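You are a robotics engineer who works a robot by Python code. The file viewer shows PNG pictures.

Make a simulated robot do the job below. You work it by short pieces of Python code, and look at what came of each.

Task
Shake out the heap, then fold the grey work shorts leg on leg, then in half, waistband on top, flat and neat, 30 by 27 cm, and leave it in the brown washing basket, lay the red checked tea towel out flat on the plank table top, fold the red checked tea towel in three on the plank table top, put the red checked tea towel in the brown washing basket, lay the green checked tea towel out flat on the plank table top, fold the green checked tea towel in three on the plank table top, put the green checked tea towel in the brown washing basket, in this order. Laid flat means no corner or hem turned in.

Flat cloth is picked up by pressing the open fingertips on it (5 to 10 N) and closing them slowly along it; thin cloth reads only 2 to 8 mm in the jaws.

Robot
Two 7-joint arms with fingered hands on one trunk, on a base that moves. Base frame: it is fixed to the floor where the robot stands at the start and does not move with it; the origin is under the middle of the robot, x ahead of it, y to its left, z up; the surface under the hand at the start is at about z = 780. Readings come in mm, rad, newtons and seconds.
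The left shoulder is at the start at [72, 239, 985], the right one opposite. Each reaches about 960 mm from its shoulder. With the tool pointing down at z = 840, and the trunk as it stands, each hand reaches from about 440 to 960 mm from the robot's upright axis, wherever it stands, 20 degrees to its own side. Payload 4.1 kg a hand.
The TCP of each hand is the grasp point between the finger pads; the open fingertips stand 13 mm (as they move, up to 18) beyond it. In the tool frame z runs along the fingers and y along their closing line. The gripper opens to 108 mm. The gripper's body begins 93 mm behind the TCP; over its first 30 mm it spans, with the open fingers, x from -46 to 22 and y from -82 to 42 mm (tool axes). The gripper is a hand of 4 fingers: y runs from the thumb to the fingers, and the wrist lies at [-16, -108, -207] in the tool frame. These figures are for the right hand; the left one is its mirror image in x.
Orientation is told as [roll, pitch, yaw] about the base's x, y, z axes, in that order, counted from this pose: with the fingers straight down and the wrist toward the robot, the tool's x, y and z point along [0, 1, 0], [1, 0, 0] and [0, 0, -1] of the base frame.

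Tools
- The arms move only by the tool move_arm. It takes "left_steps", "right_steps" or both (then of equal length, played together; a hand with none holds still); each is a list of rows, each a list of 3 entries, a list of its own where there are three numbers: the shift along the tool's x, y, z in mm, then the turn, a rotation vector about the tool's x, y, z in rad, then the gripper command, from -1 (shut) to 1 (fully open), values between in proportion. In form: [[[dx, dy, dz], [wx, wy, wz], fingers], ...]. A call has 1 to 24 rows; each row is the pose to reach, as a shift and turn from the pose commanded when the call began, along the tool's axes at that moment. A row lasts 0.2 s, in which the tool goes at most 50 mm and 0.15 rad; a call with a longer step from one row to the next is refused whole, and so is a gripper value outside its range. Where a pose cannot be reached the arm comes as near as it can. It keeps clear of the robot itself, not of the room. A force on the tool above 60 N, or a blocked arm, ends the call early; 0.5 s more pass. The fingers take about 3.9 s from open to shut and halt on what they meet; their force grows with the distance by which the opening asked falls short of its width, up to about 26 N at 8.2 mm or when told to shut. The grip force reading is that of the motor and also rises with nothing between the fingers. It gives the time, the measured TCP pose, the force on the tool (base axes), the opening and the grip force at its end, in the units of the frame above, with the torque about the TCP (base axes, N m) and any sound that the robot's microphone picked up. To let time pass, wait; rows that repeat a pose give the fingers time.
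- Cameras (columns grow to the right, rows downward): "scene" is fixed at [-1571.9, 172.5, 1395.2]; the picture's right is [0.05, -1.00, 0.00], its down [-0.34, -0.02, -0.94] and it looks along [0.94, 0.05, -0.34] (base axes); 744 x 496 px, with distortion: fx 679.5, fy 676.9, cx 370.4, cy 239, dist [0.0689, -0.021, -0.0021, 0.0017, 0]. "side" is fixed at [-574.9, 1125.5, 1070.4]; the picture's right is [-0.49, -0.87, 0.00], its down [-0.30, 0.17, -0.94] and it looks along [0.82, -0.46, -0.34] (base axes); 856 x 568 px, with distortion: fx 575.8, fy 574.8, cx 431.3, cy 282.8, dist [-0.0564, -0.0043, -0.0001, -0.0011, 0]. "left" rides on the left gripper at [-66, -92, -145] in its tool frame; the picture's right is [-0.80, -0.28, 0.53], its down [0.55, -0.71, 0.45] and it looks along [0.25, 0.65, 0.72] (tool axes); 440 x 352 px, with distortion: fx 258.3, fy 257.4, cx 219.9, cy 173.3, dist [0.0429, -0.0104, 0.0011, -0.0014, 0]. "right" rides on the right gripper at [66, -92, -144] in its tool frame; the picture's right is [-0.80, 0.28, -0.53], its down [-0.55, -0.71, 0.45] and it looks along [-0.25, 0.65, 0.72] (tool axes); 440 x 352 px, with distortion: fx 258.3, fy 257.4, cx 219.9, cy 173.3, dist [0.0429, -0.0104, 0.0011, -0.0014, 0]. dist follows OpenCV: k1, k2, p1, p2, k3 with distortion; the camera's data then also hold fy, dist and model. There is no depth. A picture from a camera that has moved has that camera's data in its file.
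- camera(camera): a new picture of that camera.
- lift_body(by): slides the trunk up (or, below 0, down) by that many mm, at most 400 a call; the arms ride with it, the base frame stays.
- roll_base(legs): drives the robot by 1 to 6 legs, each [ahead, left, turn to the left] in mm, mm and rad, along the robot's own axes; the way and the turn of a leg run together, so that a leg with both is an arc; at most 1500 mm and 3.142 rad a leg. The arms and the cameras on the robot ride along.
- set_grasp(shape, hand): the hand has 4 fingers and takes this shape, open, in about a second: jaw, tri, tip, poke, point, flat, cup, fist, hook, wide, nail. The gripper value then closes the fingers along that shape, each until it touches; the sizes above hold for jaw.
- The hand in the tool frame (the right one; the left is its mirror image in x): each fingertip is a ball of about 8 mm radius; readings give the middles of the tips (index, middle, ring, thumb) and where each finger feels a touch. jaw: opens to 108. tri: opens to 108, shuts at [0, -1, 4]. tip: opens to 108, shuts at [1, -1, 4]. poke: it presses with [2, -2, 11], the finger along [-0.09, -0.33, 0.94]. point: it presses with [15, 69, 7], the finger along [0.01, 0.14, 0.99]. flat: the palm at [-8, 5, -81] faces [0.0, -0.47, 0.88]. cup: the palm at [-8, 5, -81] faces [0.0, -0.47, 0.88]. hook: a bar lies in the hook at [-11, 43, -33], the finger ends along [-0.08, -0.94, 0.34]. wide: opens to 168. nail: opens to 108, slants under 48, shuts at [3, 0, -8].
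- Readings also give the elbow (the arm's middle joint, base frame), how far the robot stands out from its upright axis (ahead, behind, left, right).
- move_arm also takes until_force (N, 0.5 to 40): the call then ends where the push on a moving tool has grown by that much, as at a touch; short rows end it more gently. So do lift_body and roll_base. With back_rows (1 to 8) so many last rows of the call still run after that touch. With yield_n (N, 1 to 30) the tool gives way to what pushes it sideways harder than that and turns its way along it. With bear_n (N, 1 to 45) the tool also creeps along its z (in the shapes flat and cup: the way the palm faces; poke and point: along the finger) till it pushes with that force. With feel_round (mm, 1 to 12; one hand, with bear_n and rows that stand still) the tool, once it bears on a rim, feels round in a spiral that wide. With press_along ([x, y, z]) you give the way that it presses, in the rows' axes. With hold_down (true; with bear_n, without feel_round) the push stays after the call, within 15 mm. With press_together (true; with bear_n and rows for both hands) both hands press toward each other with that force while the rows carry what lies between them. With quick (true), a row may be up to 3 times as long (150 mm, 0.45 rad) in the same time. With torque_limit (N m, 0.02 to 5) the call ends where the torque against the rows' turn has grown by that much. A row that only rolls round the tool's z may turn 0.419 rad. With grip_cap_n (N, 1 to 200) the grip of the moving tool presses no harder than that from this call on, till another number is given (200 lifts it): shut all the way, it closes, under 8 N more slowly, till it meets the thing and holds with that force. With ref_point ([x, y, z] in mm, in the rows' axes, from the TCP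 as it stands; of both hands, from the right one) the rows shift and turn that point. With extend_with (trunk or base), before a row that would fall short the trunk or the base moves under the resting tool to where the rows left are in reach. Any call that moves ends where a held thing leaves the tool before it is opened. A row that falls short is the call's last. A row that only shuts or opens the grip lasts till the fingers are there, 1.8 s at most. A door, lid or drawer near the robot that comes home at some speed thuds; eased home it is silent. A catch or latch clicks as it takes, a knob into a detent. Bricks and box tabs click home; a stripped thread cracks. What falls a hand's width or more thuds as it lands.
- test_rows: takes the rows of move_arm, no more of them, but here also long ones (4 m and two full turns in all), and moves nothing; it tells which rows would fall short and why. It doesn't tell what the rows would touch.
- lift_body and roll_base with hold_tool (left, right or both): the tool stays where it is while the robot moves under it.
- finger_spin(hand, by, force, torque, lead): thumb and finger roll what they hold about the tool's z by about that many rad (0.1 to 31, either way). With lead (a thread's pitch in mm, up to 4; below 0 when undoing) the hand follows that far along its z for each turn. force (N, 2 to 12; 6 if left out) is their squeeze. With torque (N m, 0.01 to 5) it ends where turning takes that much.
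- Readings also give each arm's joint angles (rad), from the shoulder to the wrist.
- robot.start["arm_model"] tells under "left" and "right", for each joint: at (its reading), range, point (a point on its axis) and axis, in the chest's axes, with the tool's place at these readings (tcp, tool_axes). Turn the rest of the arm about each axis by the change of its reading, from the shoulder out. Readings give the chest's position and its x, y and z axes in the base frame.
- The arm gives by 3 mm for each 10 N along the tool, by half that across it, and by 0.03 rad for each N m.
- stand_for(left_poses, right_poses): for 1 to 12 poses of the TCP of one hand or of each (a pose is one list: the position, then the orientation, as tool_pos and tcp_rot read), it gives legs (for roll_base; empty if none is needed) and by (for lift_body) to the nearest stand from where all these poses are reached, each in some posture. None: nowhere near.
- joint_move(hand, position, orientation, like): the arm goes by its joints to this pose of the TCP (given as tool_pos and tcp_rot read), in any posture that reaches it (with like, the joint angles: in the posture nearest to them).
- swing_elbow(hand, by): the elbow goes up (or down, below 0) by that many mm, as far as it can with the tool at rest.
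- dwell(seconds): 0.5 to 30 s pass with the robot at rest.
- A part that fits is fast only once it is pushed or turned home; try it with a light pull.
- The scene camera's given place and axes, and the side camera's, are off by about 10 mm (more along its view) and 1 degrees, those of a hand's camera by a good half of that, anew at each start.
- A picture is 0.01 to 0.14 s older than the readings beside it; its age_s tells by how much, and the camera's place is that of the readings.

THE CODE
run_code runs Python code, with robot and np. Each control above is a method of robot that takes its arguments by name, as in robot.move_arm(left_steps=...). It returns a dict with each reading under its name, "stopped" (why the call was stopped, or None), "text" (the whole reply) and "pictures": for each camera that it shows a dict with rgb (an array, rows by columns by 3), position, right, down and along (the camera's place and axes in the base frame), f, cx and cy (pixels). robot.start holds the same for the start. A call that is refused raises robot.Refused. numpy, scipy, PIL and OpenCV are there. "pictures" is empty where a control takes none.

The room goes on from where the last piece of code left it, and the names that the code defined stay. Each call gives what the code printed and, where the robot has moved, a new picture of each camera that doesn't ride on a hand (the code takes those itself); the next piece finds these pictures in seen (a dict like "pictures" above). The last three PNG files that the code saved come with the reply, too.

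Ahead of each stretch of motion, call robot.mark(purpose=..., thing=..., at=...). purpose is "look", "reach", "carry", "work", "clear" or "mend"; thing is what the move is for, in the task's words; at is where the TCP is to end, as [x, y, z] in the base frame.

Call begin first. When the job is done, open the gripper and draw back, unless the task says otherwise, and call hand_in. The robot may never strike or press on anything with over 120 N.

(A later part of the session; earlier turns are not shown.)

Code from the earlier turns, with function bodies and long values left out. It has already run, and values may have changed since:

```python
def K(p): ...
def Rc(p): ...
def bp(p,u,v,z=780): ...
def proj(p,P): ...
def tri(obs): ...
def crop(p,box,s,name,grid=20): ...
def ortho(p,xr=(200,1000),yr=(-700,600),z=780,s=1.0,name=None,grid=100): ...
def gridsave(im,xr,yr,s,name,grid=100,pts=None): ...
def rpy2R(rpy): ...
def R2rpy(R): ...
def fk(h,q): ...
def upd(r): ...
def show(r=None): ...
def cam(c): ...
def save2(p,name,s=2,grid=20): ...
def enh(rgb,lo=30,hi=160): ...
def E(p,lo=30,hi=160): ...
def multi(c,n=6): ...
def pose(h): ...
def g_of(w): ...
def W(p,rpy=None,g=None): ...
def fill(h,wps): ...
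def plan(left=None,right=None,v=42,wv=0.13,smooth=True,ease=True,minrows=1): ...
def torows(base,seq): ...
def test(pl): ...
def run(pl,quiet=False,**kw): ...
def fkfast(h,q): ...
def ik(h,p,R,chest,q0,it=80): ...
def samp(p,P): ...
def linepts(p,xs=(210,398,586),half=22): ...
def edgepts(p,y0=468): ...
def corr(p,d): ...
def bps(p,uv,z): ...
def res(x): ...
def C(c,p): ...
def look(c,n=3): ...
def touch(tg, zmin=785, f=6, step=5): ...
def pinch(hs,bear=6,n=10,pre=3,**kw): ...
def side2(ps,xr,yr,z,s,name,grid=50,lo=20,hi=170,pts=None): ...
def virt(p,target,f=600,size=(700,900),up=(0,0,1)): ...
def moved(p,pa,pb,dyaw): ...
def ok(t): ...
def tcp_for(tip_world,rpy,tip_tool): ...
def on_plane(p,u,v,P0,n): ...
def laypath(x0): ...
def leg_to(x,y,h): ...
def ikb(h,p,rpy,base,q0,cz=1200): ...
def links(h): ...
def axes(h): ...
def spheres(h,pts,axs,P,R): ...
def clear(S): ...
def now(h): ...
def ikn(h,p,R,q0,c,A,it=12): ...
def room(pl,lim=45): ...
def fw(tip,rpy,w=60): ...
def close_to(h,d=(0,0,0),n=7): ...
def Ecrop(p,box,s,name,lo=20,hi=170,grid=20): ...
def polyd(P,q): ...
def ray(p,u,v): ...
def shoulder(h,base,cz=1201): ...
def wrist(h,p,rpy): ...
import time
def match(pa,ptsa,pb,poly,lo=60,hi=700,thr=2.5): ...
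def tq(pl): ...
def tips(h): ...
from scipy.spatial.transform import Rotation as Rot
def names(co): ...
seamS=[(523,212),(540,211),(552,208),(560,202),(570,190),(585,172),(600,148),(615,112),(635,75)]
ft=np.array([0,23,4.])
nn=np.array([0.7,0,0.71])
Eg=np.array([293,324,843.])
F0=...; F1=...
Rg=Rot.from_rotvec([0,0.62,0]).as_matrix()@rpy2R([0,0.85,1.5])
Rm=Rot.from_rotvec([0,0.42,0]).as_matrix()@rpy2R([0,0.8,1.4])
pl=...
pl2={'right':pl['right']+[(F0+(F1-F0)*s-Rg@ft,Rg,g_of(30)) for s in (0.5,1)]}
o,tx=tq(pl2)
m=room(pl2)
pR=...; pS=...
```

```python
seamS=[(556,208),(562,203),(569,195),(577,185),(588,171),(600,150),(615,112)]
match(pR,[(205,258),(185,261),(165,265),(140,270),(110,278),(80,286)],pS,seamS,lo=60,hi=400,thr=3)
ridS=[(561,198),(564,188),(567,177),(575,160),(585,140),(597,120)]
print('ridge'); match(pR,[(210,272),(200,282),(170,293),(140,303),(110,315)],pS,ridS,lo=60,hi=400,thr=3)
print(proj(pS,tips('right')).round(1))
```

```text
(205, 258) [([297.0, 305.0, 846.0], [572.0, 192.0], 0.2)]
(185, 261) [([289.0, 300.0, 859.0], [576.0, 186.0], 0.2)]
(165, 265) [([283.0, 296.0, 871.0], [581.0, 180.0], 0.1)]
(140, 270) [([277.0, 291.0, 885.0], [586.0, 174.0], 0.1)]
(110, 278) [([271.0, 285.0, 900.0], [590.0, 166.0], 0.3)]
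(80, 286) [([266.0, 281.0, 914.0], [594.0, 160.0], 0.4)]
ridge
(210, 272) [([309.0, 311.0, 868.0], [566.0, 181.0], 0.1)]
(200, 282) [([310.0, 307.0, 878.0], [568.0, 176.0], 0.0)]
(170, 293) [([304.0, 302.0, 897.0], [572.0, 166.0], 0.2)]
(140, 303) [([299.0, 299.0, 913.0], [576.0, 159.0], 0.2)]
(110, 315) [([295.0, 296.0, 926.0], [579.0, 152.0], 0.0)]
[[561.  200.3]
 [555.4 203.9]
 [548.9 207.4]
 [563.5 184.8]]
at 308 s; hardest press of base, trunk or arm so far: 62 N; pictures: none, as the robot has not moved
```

```python
nn=np.array([0.75,0,0.66]); ss_=np.array([0.55,0.25,-0.8])
def ftip(w): return np.array([0,w/2+8,4.])
Fa=np.array([284.5,350.5,832.])
path=[(Fa+[0,3,2],42),(Fa+[-2,4,5],54),(Fa+[-4,3,8],66),(np.array([278,348,843.]),76),(np.array([277,335,845.]),76),(np.array([276,318,846.]),76),(np.array([276,300,847.]),76),(np.array([277,284,847.]),76),(np.array([288,284,850.]),76),(np.array([302,291,853.]),76),(np.array([312,299,854.]),76)]
pl={'right':[(F-Rg@ftip(w),Rg,g_of(w)) for F,w in path]}
o,tx=tq(pl); m=room(pl); print(o,tx,m)
if o and m>12:
    run(pl); 
    pR=look('right',3); pS=look('side',3)
    Ecrop(pR,(80,80,330,330),4,'R.png',lo=20,hi=150,grid=10); Ecrop(pS,(495,120,625,230),8,'S.png',lo=10,hi=150,grid=10)
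    print(tips('right').round())
```

```text
ROOM right {} end q [ 1.35  0.29 -1.32  1.2   1.98 -1.76 -0.13]
True TEST 11 rows: every row is in reach 89
t 310.9 stopped None base [-167.3, 140.8, 0.257] chest [-161.6, 148.7, 1197.0]
  left [182.4, 212.6, 1097.8] [-0.099, -0.002, -1.199] F [0.6, -1.5, -0.8] w 5.9 gf 25.9 elb [48.0, 555.0, 1523.0] q [2.46, 0.89, -2.33, 2.5, 0.57, 0.06, 1.48]
  right [331.8, 271.3, 885.8] [0.853, 0.693, 2.114] F [-0.9, -3.1, 0.6] w 62.3 gf 0.1 elb [343.0, 44.0, 1133.0] q [1.35, 0.3, -1.31, 1.23, 1.98, -1.76, -0.11]
NOTE ["right joints allow a turn about the tool's z of: [2.094, -0.524]", 'hardest press of base, trunk or arm so far: 62 N', 'stops so far: 2']
[[308. 294. 865.]
 [322. 294. 852.]
 [340. 294. 845.]
 [349. 245. 906.]]
at 311 s; hardest press of base, trunk or arm so far: 62 N; pictures: scene, side, R.png, S.png
```

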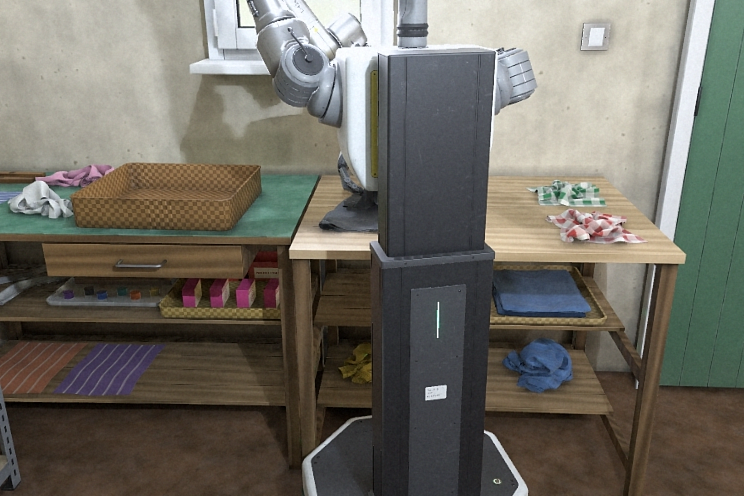

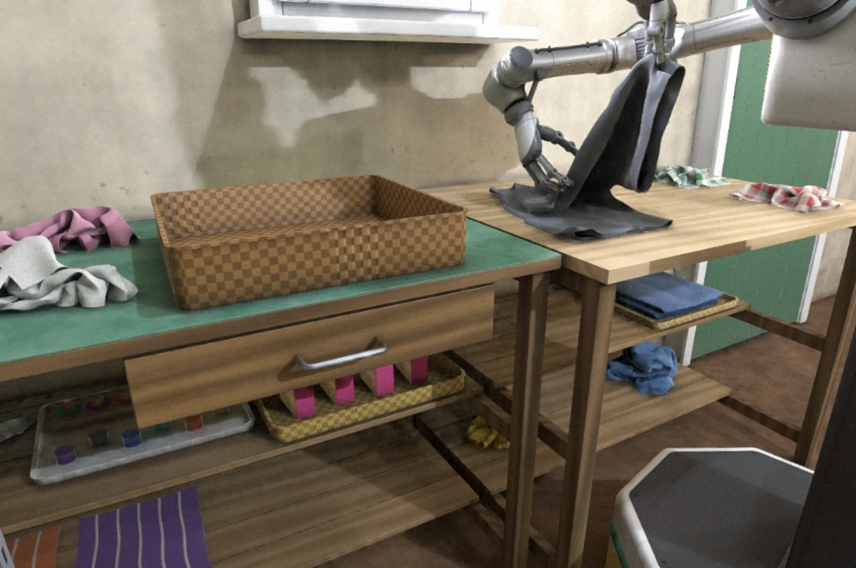

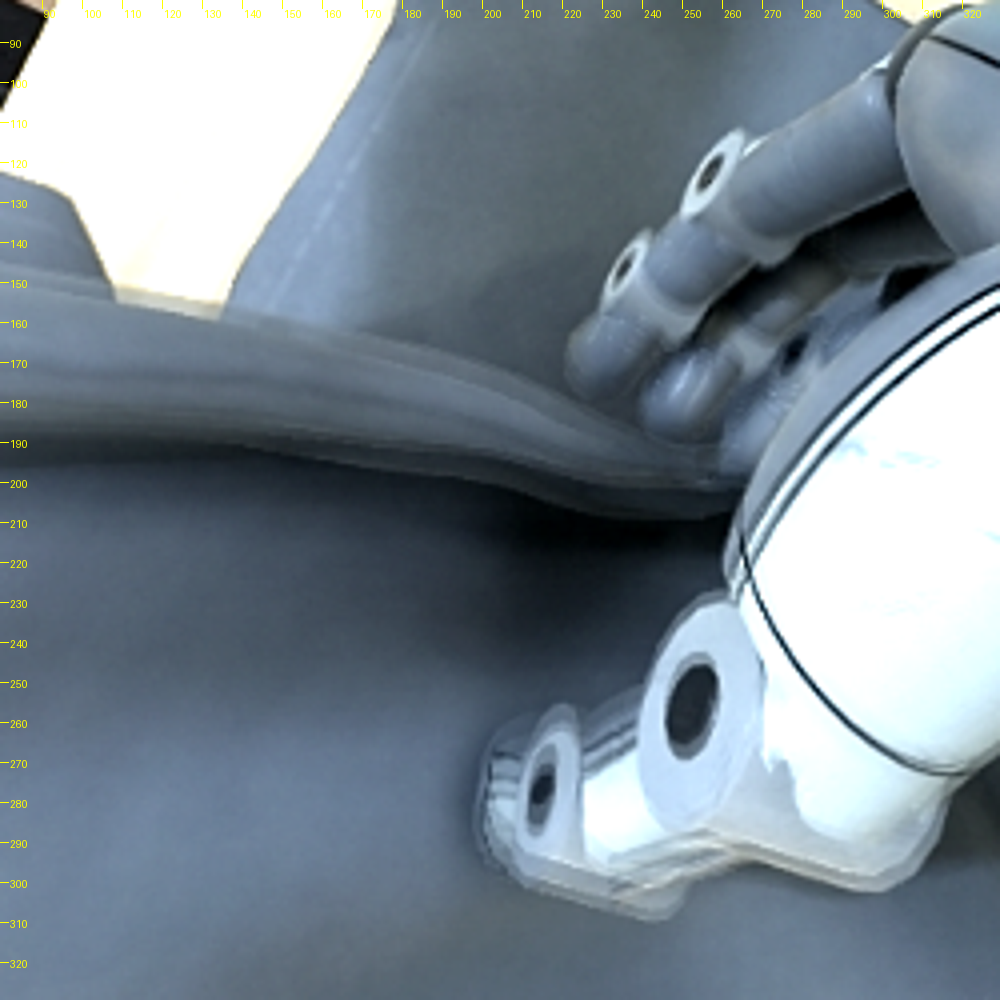

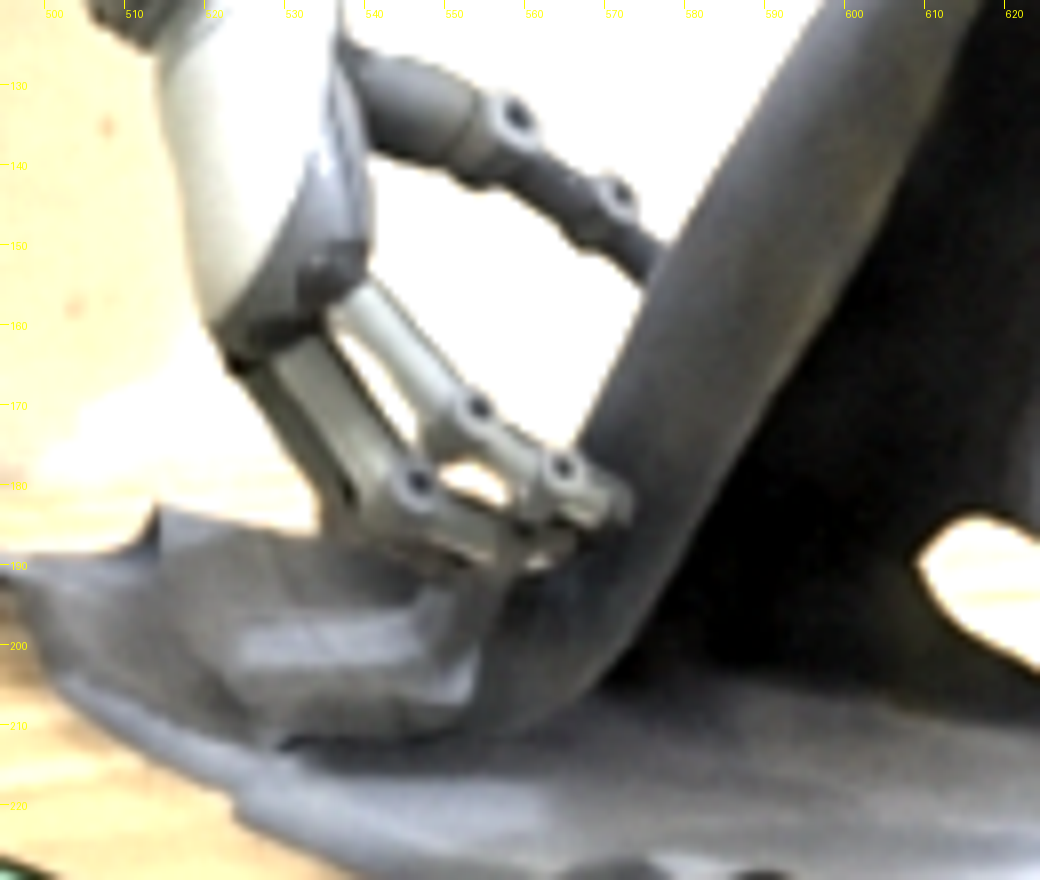

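```python
pR=look('right',3); pS=look('side',3)
silS=[(548,194),(558,186),(567,175),(575,156),(585,138),(597,120)]
print('edge'); match(pR,[(255,208),(230,208),(205,201),(170,196),(130,190),(90,187)],pS,silS,lo=60,hi=400,thr=3)
lowS=[(556,211),(566,205),(574,196),(583,181),(592,168),(603,148),(615,125)]
print('outer'); match(pR,[(240,190),(215,174),(190,165),(160,160),(120,153)],pS,lowS,lo=60,hi=400,thr=3)
print(tips('right').round(), proj(pR,tips('right')).round())
Ecrop(pR,(0,60,330,300),3,'R.png',lo=10,hi=130,grid=10)
```

```text
edge
(255, 208) [([341.0, 285.0, 867.0], [565.0, 178.0], 0.2)]
(230, 208) [([332.0, 279.0, 893.0], [571.0, 166.0], 0.1)]
(205, 201) [([323.0, 279.0, 914.0], [575.0, 156.0], 0.2)]
(170, 196) [([313.0, 276.0, 936.0], [580.0, 146.0], 0.2)]
(130, 190) [([303.0, 272.0, 955.0], [586.0, 137.0], 0.1)]
(90, 187) [([295.0, 268.0, 970.0], [591.0, 129.0], 0.0)]
outer
(240, 190) [([314.0, 283.0, 830.0], [573.0, 197.0], 0.1)]
(215, 174) [([295.0, 286.0, 855.0], [579.0, 187.0], 0.1)]
(190, 165) [([282.0, 284.0, 877.0], [586.0, 177.0], 0.0)]
(160, 160) [([271.0, 278.0, 899.0], [593.0, 167.0], 0.1)]
(120, 153) [([260.0, 273.0, 925.0], [600.0, 154.0], 0.2)]
[[308. 294. 865.]
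 [322. 294. 852.]
 [340. 294. 845.]
 [349. 245. 906.]] [[227. 173.]
 [247. 184.]
 [266. 197.]
 [213. 273.]]
at 311 s; hardest press of base, trunk or arm so far: 62 N; pictures: R.png
```

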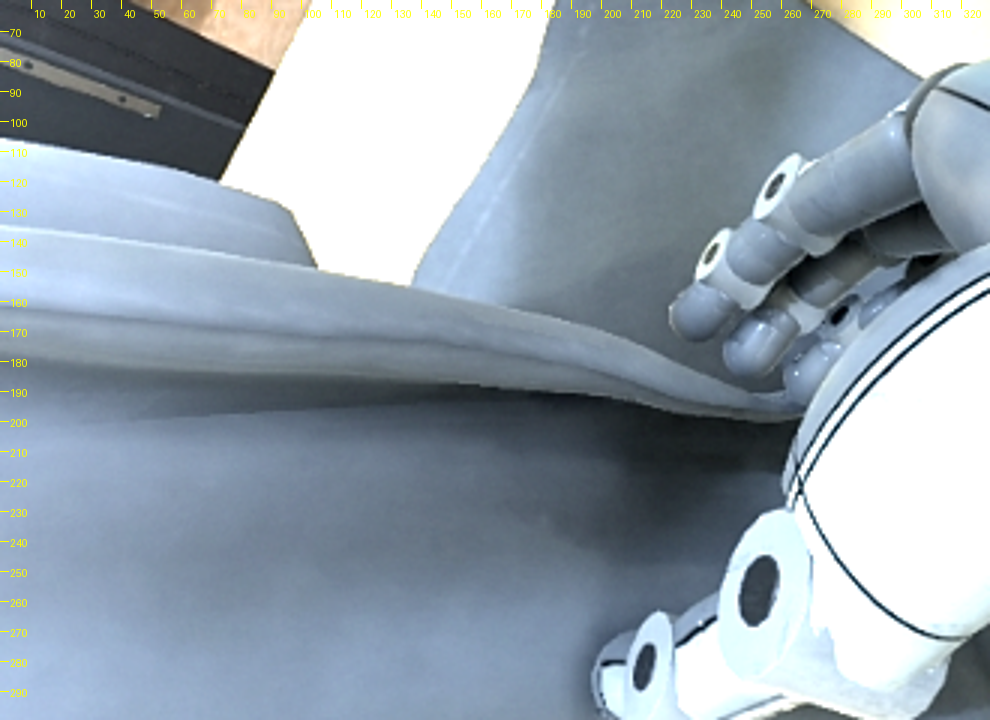

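```python
def Rof(lean,pit,yaw=1.5): return Rot.from_rotvec([0,lean,0]).as_matrix()@rpy2R([0,pit,yaw])
path=[]
for f in np.linspace(0,1,8)[1:]:
    F=np.array([313,298,856.])*(1-f)+np.array([325,304,864.])*f; w=76+(36-76)*min(1,f*1.15)
    Rk=Rof(0.62+0.16*f,0.85-0.65*f); path.append((F-Rk@ftip(w),Rk,g_of(w)))
path+= [path[-1]]*2
pl={'right':path}
o,tx=tq(pl); m=room(pl); print(o,tx,m)
if o and m>12:
    run(pl); 
    pR=look('right',3); pS=look('side',3)
    Ecrop(pR,(80,80,330,330),4,'R.png',lo=10,hi=140,grid=10); Ecrop(pS,(495,120,625,230),8,'S.png',lo=10,hi=150,grid=10)
    print(tips('right').round())
```

```text
ROOM right {} end q [ 1.1   0.57 -1.09  1.5   2.03 -1.31 -0.1 ]
True TEST 9 rows: every row is in reach 85
t 313.8 stopped stopped in row 9 (right hand): the held thing left the tool; the commanded pose is now the measured one base [-167.3, 140.8, 0.257] chest [-161.6, 147.7, 1197.0]
  left [182.6, 211.6, 1097.8] [-0.099, 0.0, -1.199] F [-1.0, -1.8, 1.2] w 5.9 gf 25.8 elb [48.0, 555.0, 1523.0] q [2.46, 0.89, -2.33, 2.5, 0.57, 0.06, 1.48]
  right [330.8, 278.7, 871.5] [0.799, 0.194, 1.662] F [0.3, -4.1, 0.6] w 31.5 gf 0.0 elb [340.0, -91.0, 1081.0] q [1.1, 0.58, -1.1, 1.51, 2.04, -1.3, -0.1]
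NOTE ["right joints allow a turn about the tool's z of: [2.793, -1.047]", 'hardest press of base, trunk or arm so far: 62 N', 'stops so far: 2', 'stopped in row 9 (right hand): the held thing left the tool; the commanded pose is now the measured one']
[[320. 303. 870.]
 [334. 301. 857.]
 [348. 301. 847.]
 [333. 254. 872.]]
at 314 s; hardest press of base, trunk or arm so far: 62 N; pictures: scene, side, R.png, S.png
```

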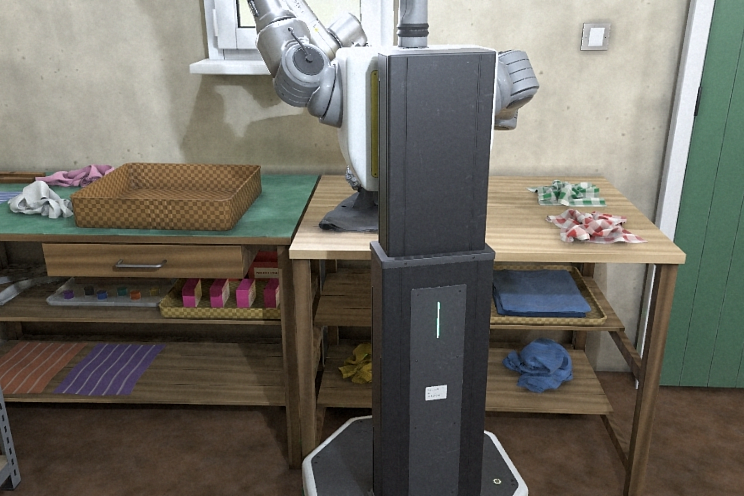

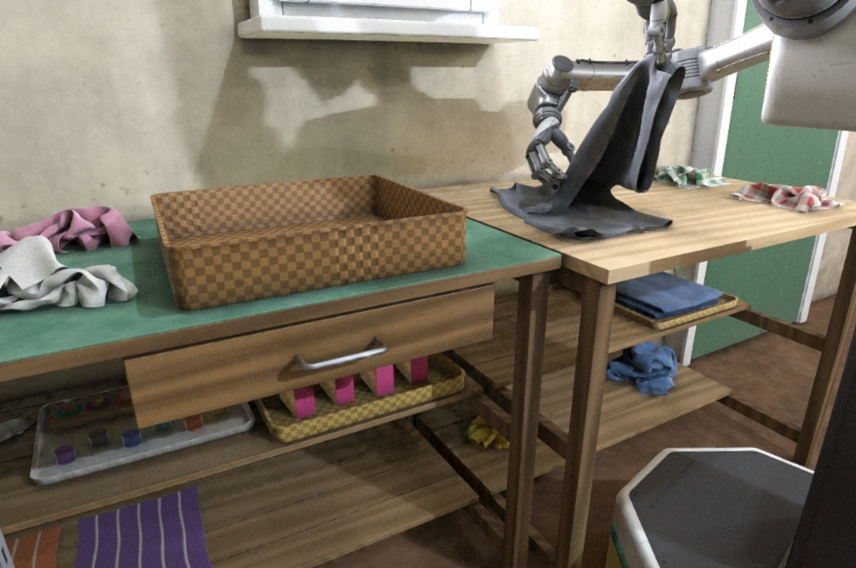

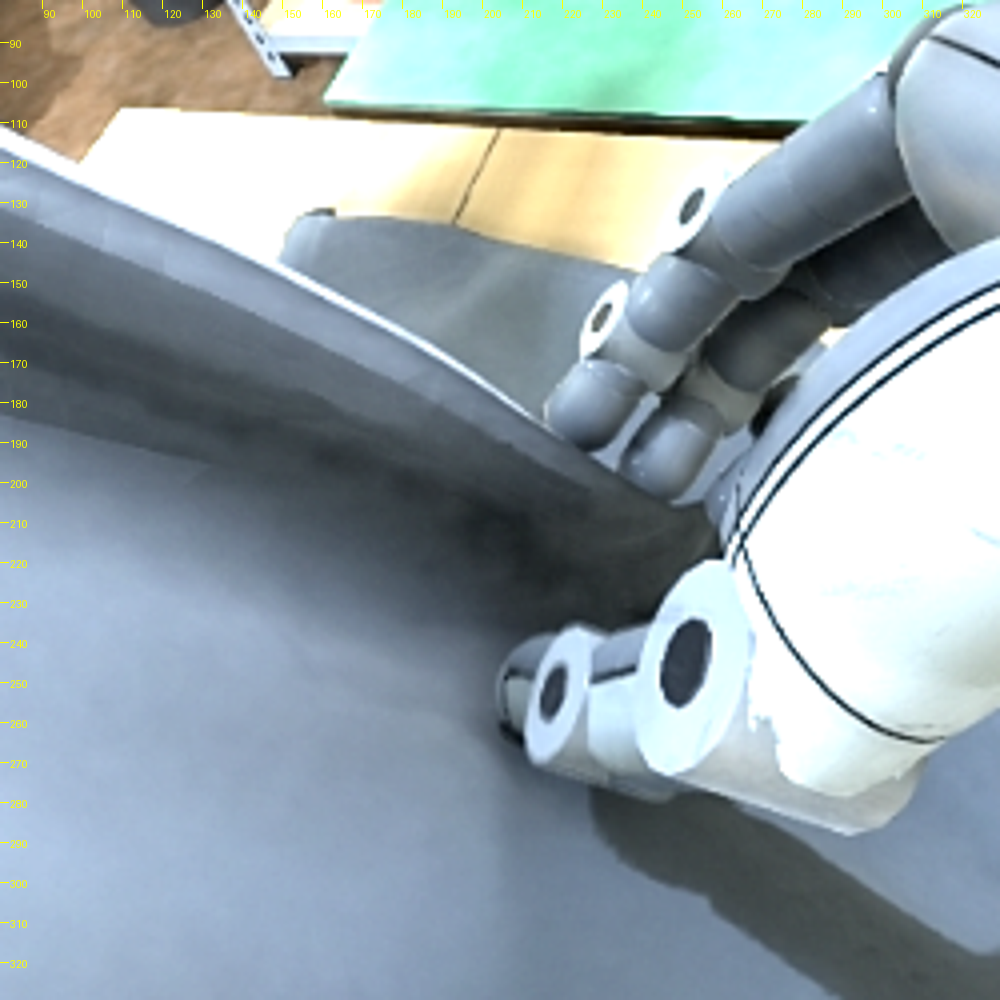

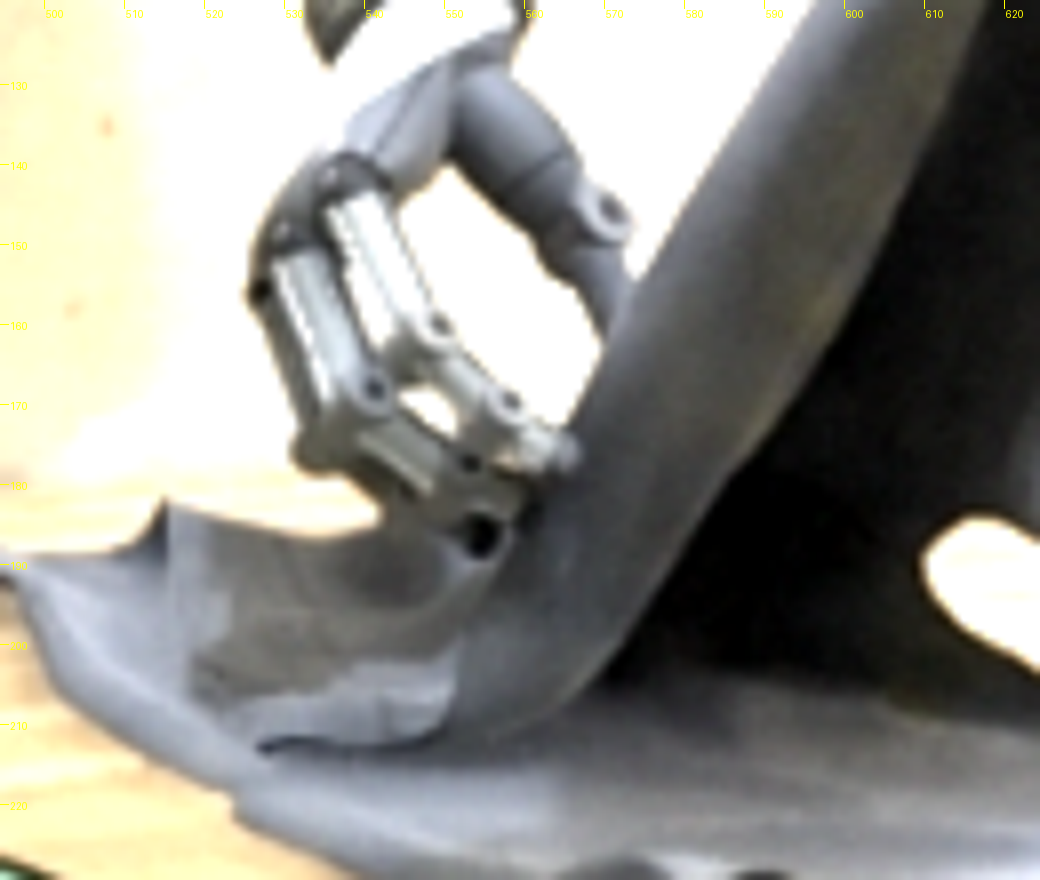

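```python
Rk=Rof(0.78,0.2); p=np.array([330.8,278.7,871.5]); zt=Rk[:,2]
p1=p+[0,10,0]+zt*3; p2=p+[0,12,0]+zt*17
seq=[(p1,Rk,g_of(30)),((p1+p2)/2,Rk,g_of(30)),(p2,Rk,g_of(30)),(p2,Rk,g_of(30))]
run({'right':seq},quiet=True)
pR=look('right',2); pS=look('side',2)
Ecrop(pR,(120,130,300,300),5,'R0.png',lo=10,hi=140,grid=10); Ecrop(pS,(515,140,605,220),9,'S.png',lo=10,hi=150,grid=10)
print(tips('right').round())
```

```text
NOTE ["right joints allow a turn about the tool's z of: [2.793, -1.047]", 'hardest press of base, trunk or arm so far: 62 N', 'stops so far: 2', 'stopped in row 3 (right hand): the held thing left the tool; the commanded pose is now the measured one']
[[308. 309. 860.]
 [322. 308. 847.]
 [336. 308. 838.]
 [320. 265. 863.]]
at 315 s; hardest press of base, trunk or arm so far: 62 N; pictures: scene, side, R0.png, S.png
```

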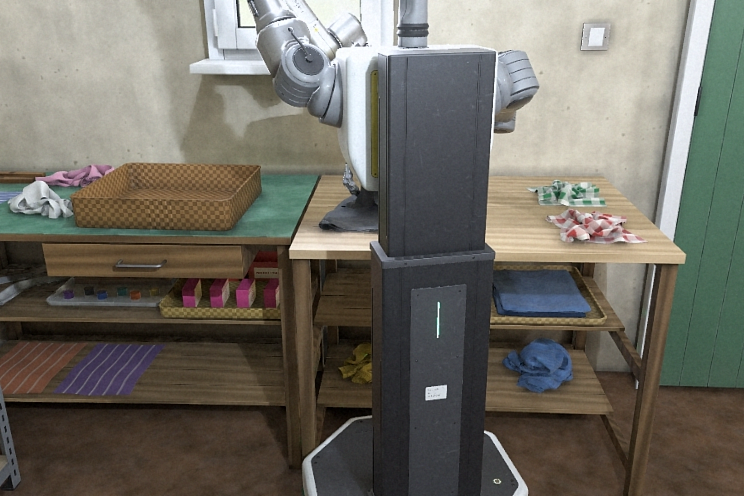

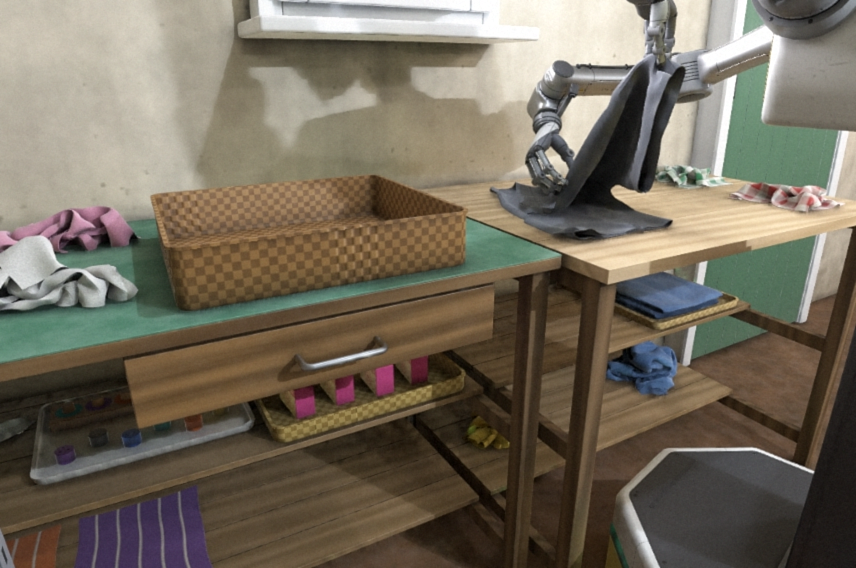

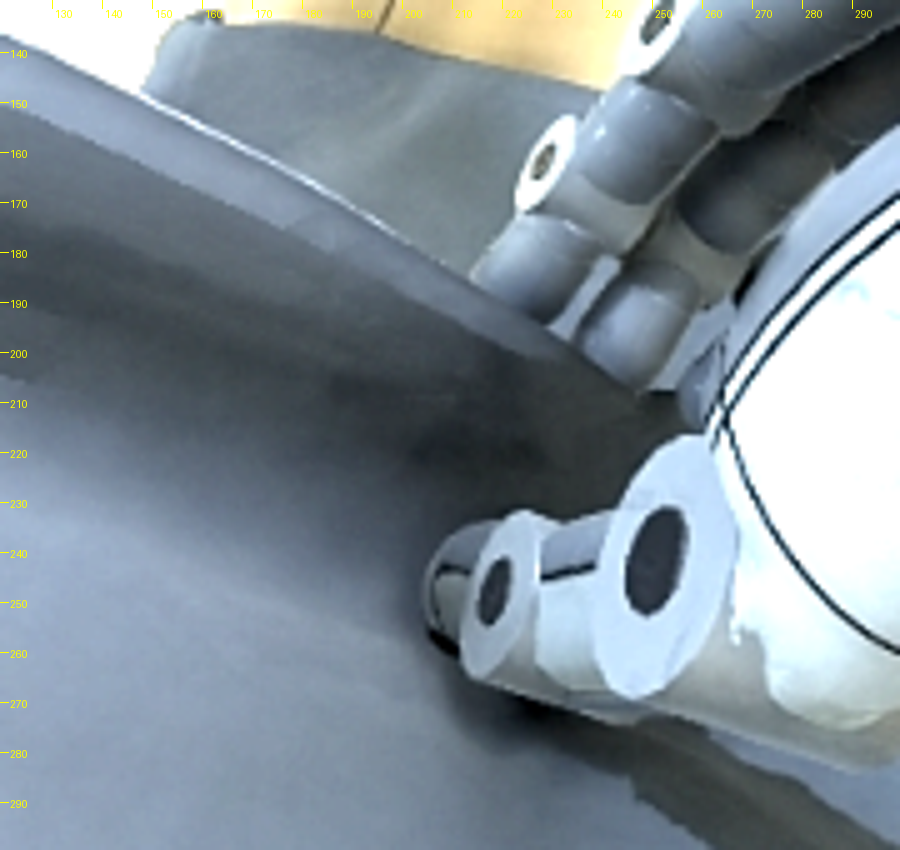

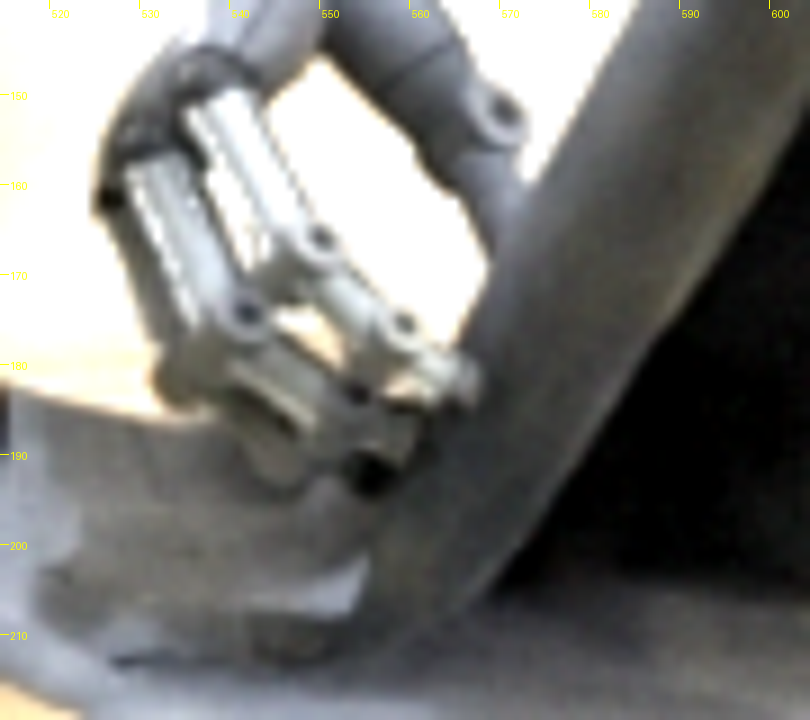

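```python
path=[]
Fs=[np.array(x,float) for x in ([315,320,855],[310,335,855],[298,348,852],[283,355,848],[272,357,846],[268,356,846])]
for i,F in enumerate(Fs):
    f=min(1,(i+1)/5); w=30+(60-30)*f
    Rk=Rof(0.78-0.05*f,0.2+0.65*f); path.append((F-Rk@ftip(w),Rk,g_of(w)))
path+=[path[-1]]*2
pl={'right':path}
o,tx=tq(pl); m=room(pl); print(o,tx,m)
if o and m>12:
    robot.mark(purpose='mend',thing='grey work shorts',at=np.round(path[-1][0]).tolist())
    run(pl); time.sleep(1.0)
    pR=look('right',3); pS=look('side',3)
    Ecrop(pR,(60,100,330,352),4,'R.png',lo=10,hi=140,grid=10); Ecrop(pS,(495,120,625,230),8,'S.png',lo=10,hi=150,grid=10)
    print(tips('right').round())
```

```text
ROOM right {} end q [ 1.35  0.08 -1.29  0.96  2.01 -1.8  -0.16]
True TEST 8 rows: every row is in reach 97
t 317.6 stopped None base [-167.3, 140.8, 0.257] chest [-161.9, 149.0, 1197.0]
  left [182.2, 213.0, 1097.8] [-0.099, -0.002, -1.199] F [0.5, -2.1, 1.0] w 5.9 gf 26.0 elb [48.0, 555.0, 1523.0] q [2.46, 0.89, -2.33, 2.5, 0.57, 0.06, 1.48]
  right [287.5, 334.8, 869.7] [0.969, 0.63, 2.187] F [-2.1, -4.2, 1.2] w 56.9 gf 0.1 elb [310.0, 112.0, 1109.0] q [1.34, 0.09, -1.28, 1.0, 2.0, -1.8, -0.14]
NOTE ["right joints allow a turn about the tool's z of: [1.396, -0.349]", 'hardest press of base, trunk or arm so far: 62 N', 'stops so far: 2']
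[[262. 357. 851.]
 [275. 356. 839.]
 [291. 357. 829.]
 [307. 307. 888.]]
at 318 s; hardest press of base, trunk or arm so far: 62 N; pictures: scene, side, R.png, S.png
```

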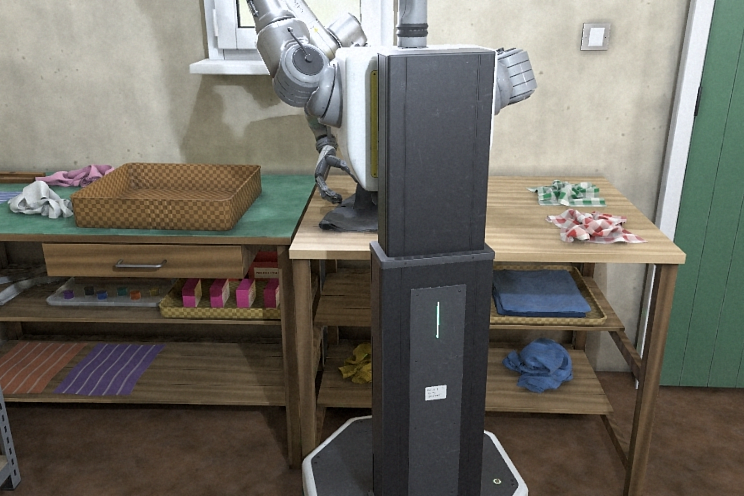

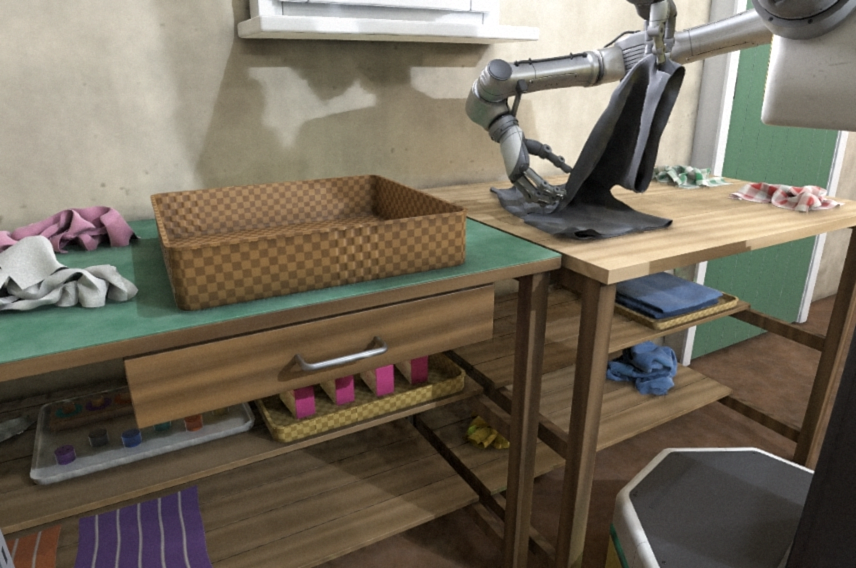

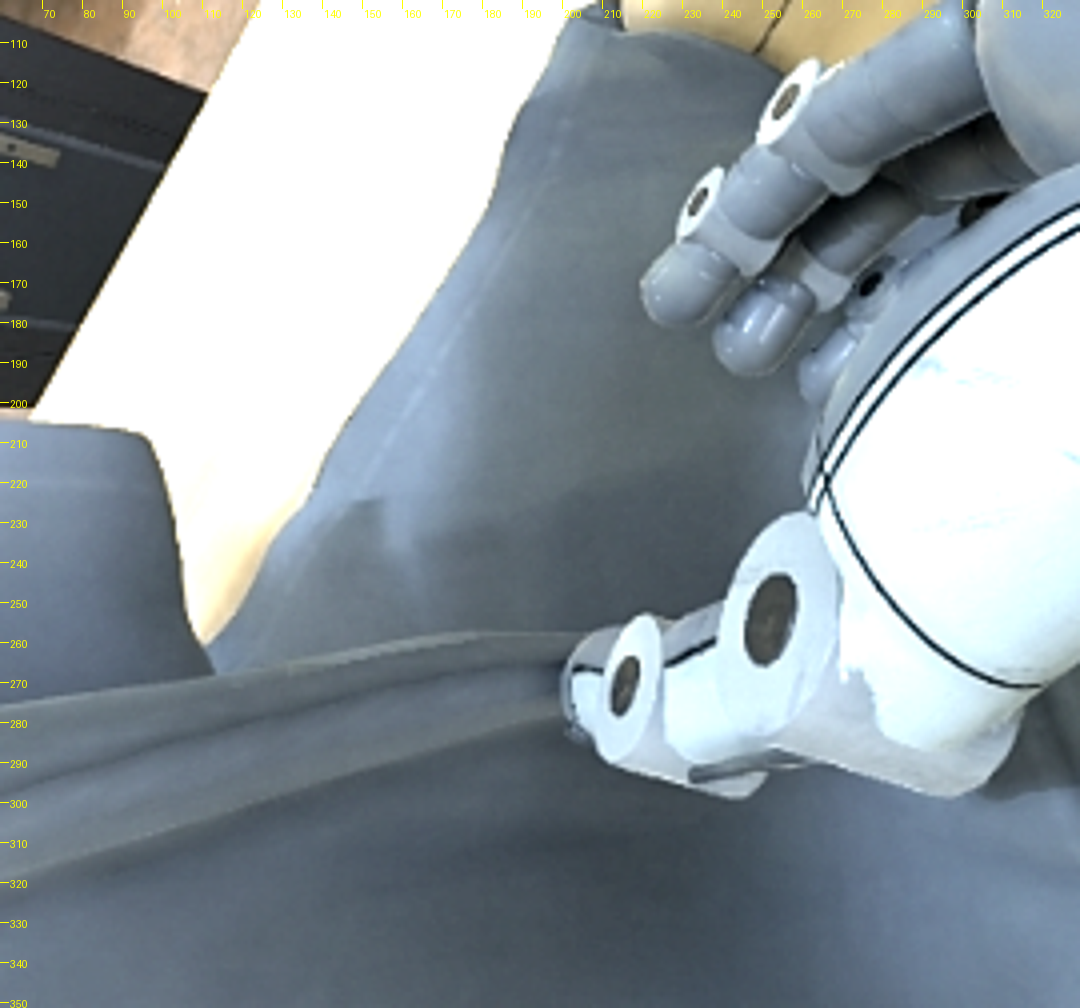

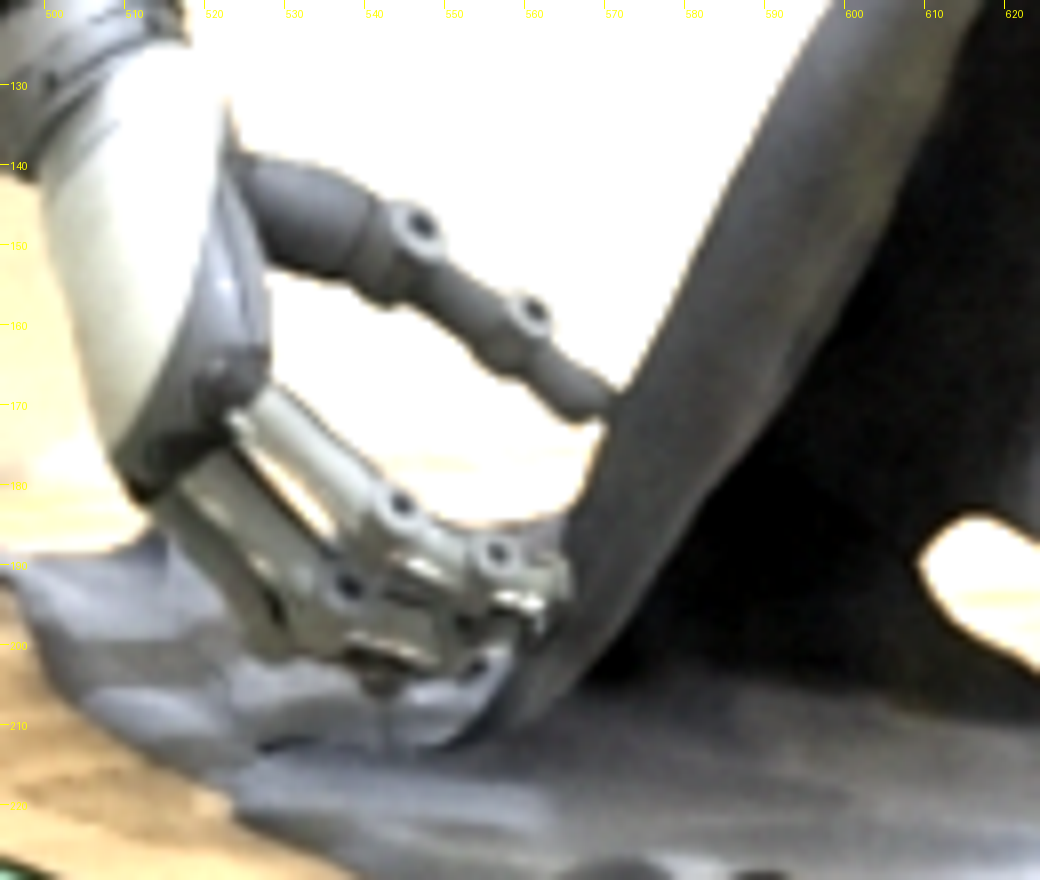

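```python
lowS=[(556,211),(566,204),(574,194),(583,181),(592,168),(603,148),(615,112)]
match(pR,[(195,257),(170,258),(140,264),(110,269),(70,275)],pS,lowS,lo=60,hi=400,thr=3)
match(pR,[(195,277),(170,284),(140,293),(110,303),(70,317)],pS,[(562,196),(565,186),(569,174),(577,157),(587,137),(597,120)],lo=60,hi=400,thr=3)
for pit,lean in ((1.15,0.75),(1.05,0.73),(0.95,0.73)):
    Rk=Rof(lean,pit)
    Fs=[np.array(x,float) for x in ([275,352,847],[281,345,845],[283,335,843],[284,322,842],[285,309,842],[285,297,842])]
    path=[(F-Rof(lean,0.85+(pit-0.85)*min(1,(i+1)/3))@ftip(64),Rof(lean,0.85+(pit-0.85)*min(1,(i+1)/3)),g_of(64)) for i,F in enumerate(Fs)]
    pl={'right':path}; o,tx=tq(pl); print(pit,o,tx)
    if o: break
m=room(pl); print(m)
```

```text
(195, 257) [([282.0, 295.0, 865.0], [581.0, 184.0], 0.1)]
(170, 258) [([274.0, 290.0, 882.0], [586.0, 176.0], 0.2)]
(140, 264) [([267.0, 282.0, 899.0], [593.0, 167.0], 0.2)]
(110, 269) [([261.0, 277.0, 916.0], [597.0, 159.0], 0.3)]
(70, 275) [([255.0, 273.0, 936.0], [602.0, 149.0], 0.3)]
(195, 277) [([302.0, 303.0, 898.0], [573.0, 166.0], 0.1)]
(170, 284) [([298.0, 299.0, 913.0], [576.0, 159.0], 0.0)]
(140, 293) [([294.0, 294.0, 929.0], [580.0, 151.0], 0.1)]
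(110, 303) [([291.0, 289.0, 942.0], [583.0, 145.0], 0.1)]
(70, 317) [([287.0, 285.0, 957.0], [587.0, 137.0], 0.2)]
1.15 False TEST 6 rows: right hand would fall short: row 2, 3, 4, 5 (row 2: the arm would meet the other arm; short by 7.0 mm and 0.087 rad; another posture of the arm reaches the l
1.05 False TEST 6 rows: right hand would fall short: row 3 (row 3: the arm would meet the other arm; short by 6.0 mm and 0.052 rad; another posture of the arm reaches the last pose;
0.95 True TEST 6 rows: every row is in reach
ROOM right {} end q [ 1.32  0.17 -1.32  1.06  2.   -1.88 -0.18]
90
at 318 s; hardest press of base, trunk or arm so far: 62 N; pictures: scene, side
```

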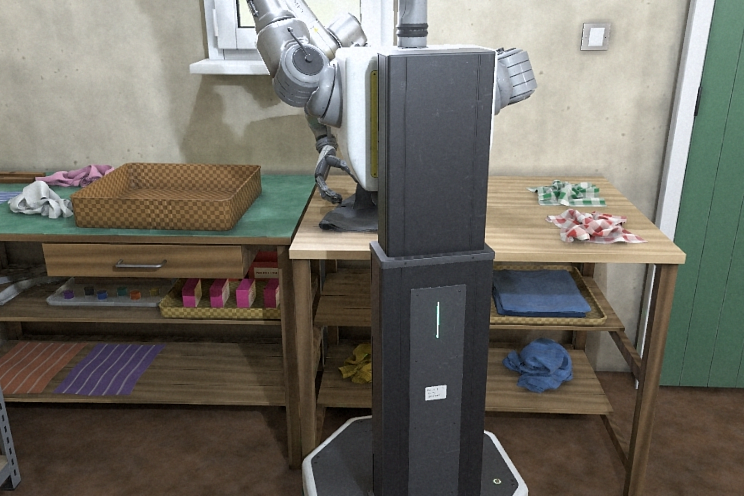

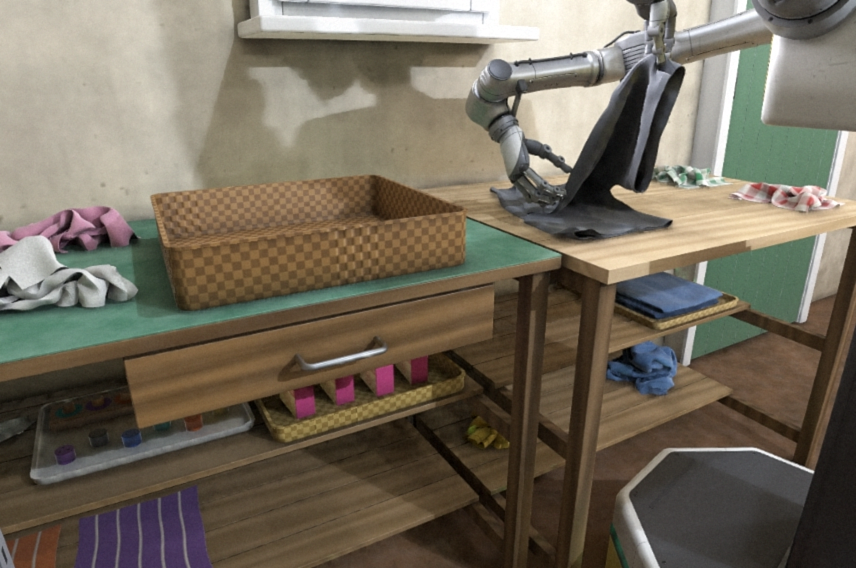

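```python
Rk=Rof(0.73,0.95)
Fs=[(np.array(x,float),w) for x,w in (([271,354,847],66),([274,348,847],70),([276,338,847],70),([277,324,846],70),([278,308,845],70),([279,295,845],70),([284,293,848],64))]
path=[(F-Rof(0.73,0.85+0.1*min(1,(i+1)/3))@ftip(w),Rof(0.73,0.85+0.1*min(1,(i+1)/3)),g_of(w)) for i,(F,w) in enumerate(Fs)]
pl={'right':path}; o,tx=tq(pl); print(o,tx)
if o:
    robot.mark(purpose='reach',thing='grey work shorts',at=np.round(path[-1][0]).tolist())
    run(pl); 
    pR=look('right',3); pS=look('side',3)
    Ecrop(pR,(100,100,330,330),4,'R.png',lo=10,hi=140,grid=10); Ecrop(pS,(515,130,615,225),9,'S.png',lo=10,hi=150,grid=10)
    print(tips('right').round())
```

```text
True TEST 7 rows: every row is in reach
t 319.7 stopped None base [-167.3, 140.8, 0.257] chest [-161.7, 149.0, 1196.9]
  left [182.4, 212.9, 1097.8] [-0.099, -0.002, -1.199] F [1.8, -2.0, 2.7] w 5.9 gf 25.7 elb [48.0, 555.0, 1523.0] q [2.46, 0.89, -2.33, 2.5, 0.57, 0.06, 1.48]
  right [306.1, 273.5, 875.3] [1.035, 0.688, 2.292] F [-0.5, -4.2, 0.8] w 63.1 gf 0.0 elb [331.1, 76.0, 1127.0] q [1.37, 0.22, -1.4, 1.12, 2.08, -1.82, -0.17]
NOTE ["right joints allow a turn about the tool's z of: [1.745, -0.349]", 'hardest press of base, trunk or arm so far: 62 N', 'stops so far: 2']
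[[279. 293. 854.]
 [290. 293. 842.]
 [308. 295. 832.]
 [327. 249. 895.]]
at 320 s; hardest press of base, trunk or arm so far: 62 N; pictures: scene, side, R.png, S.png
```

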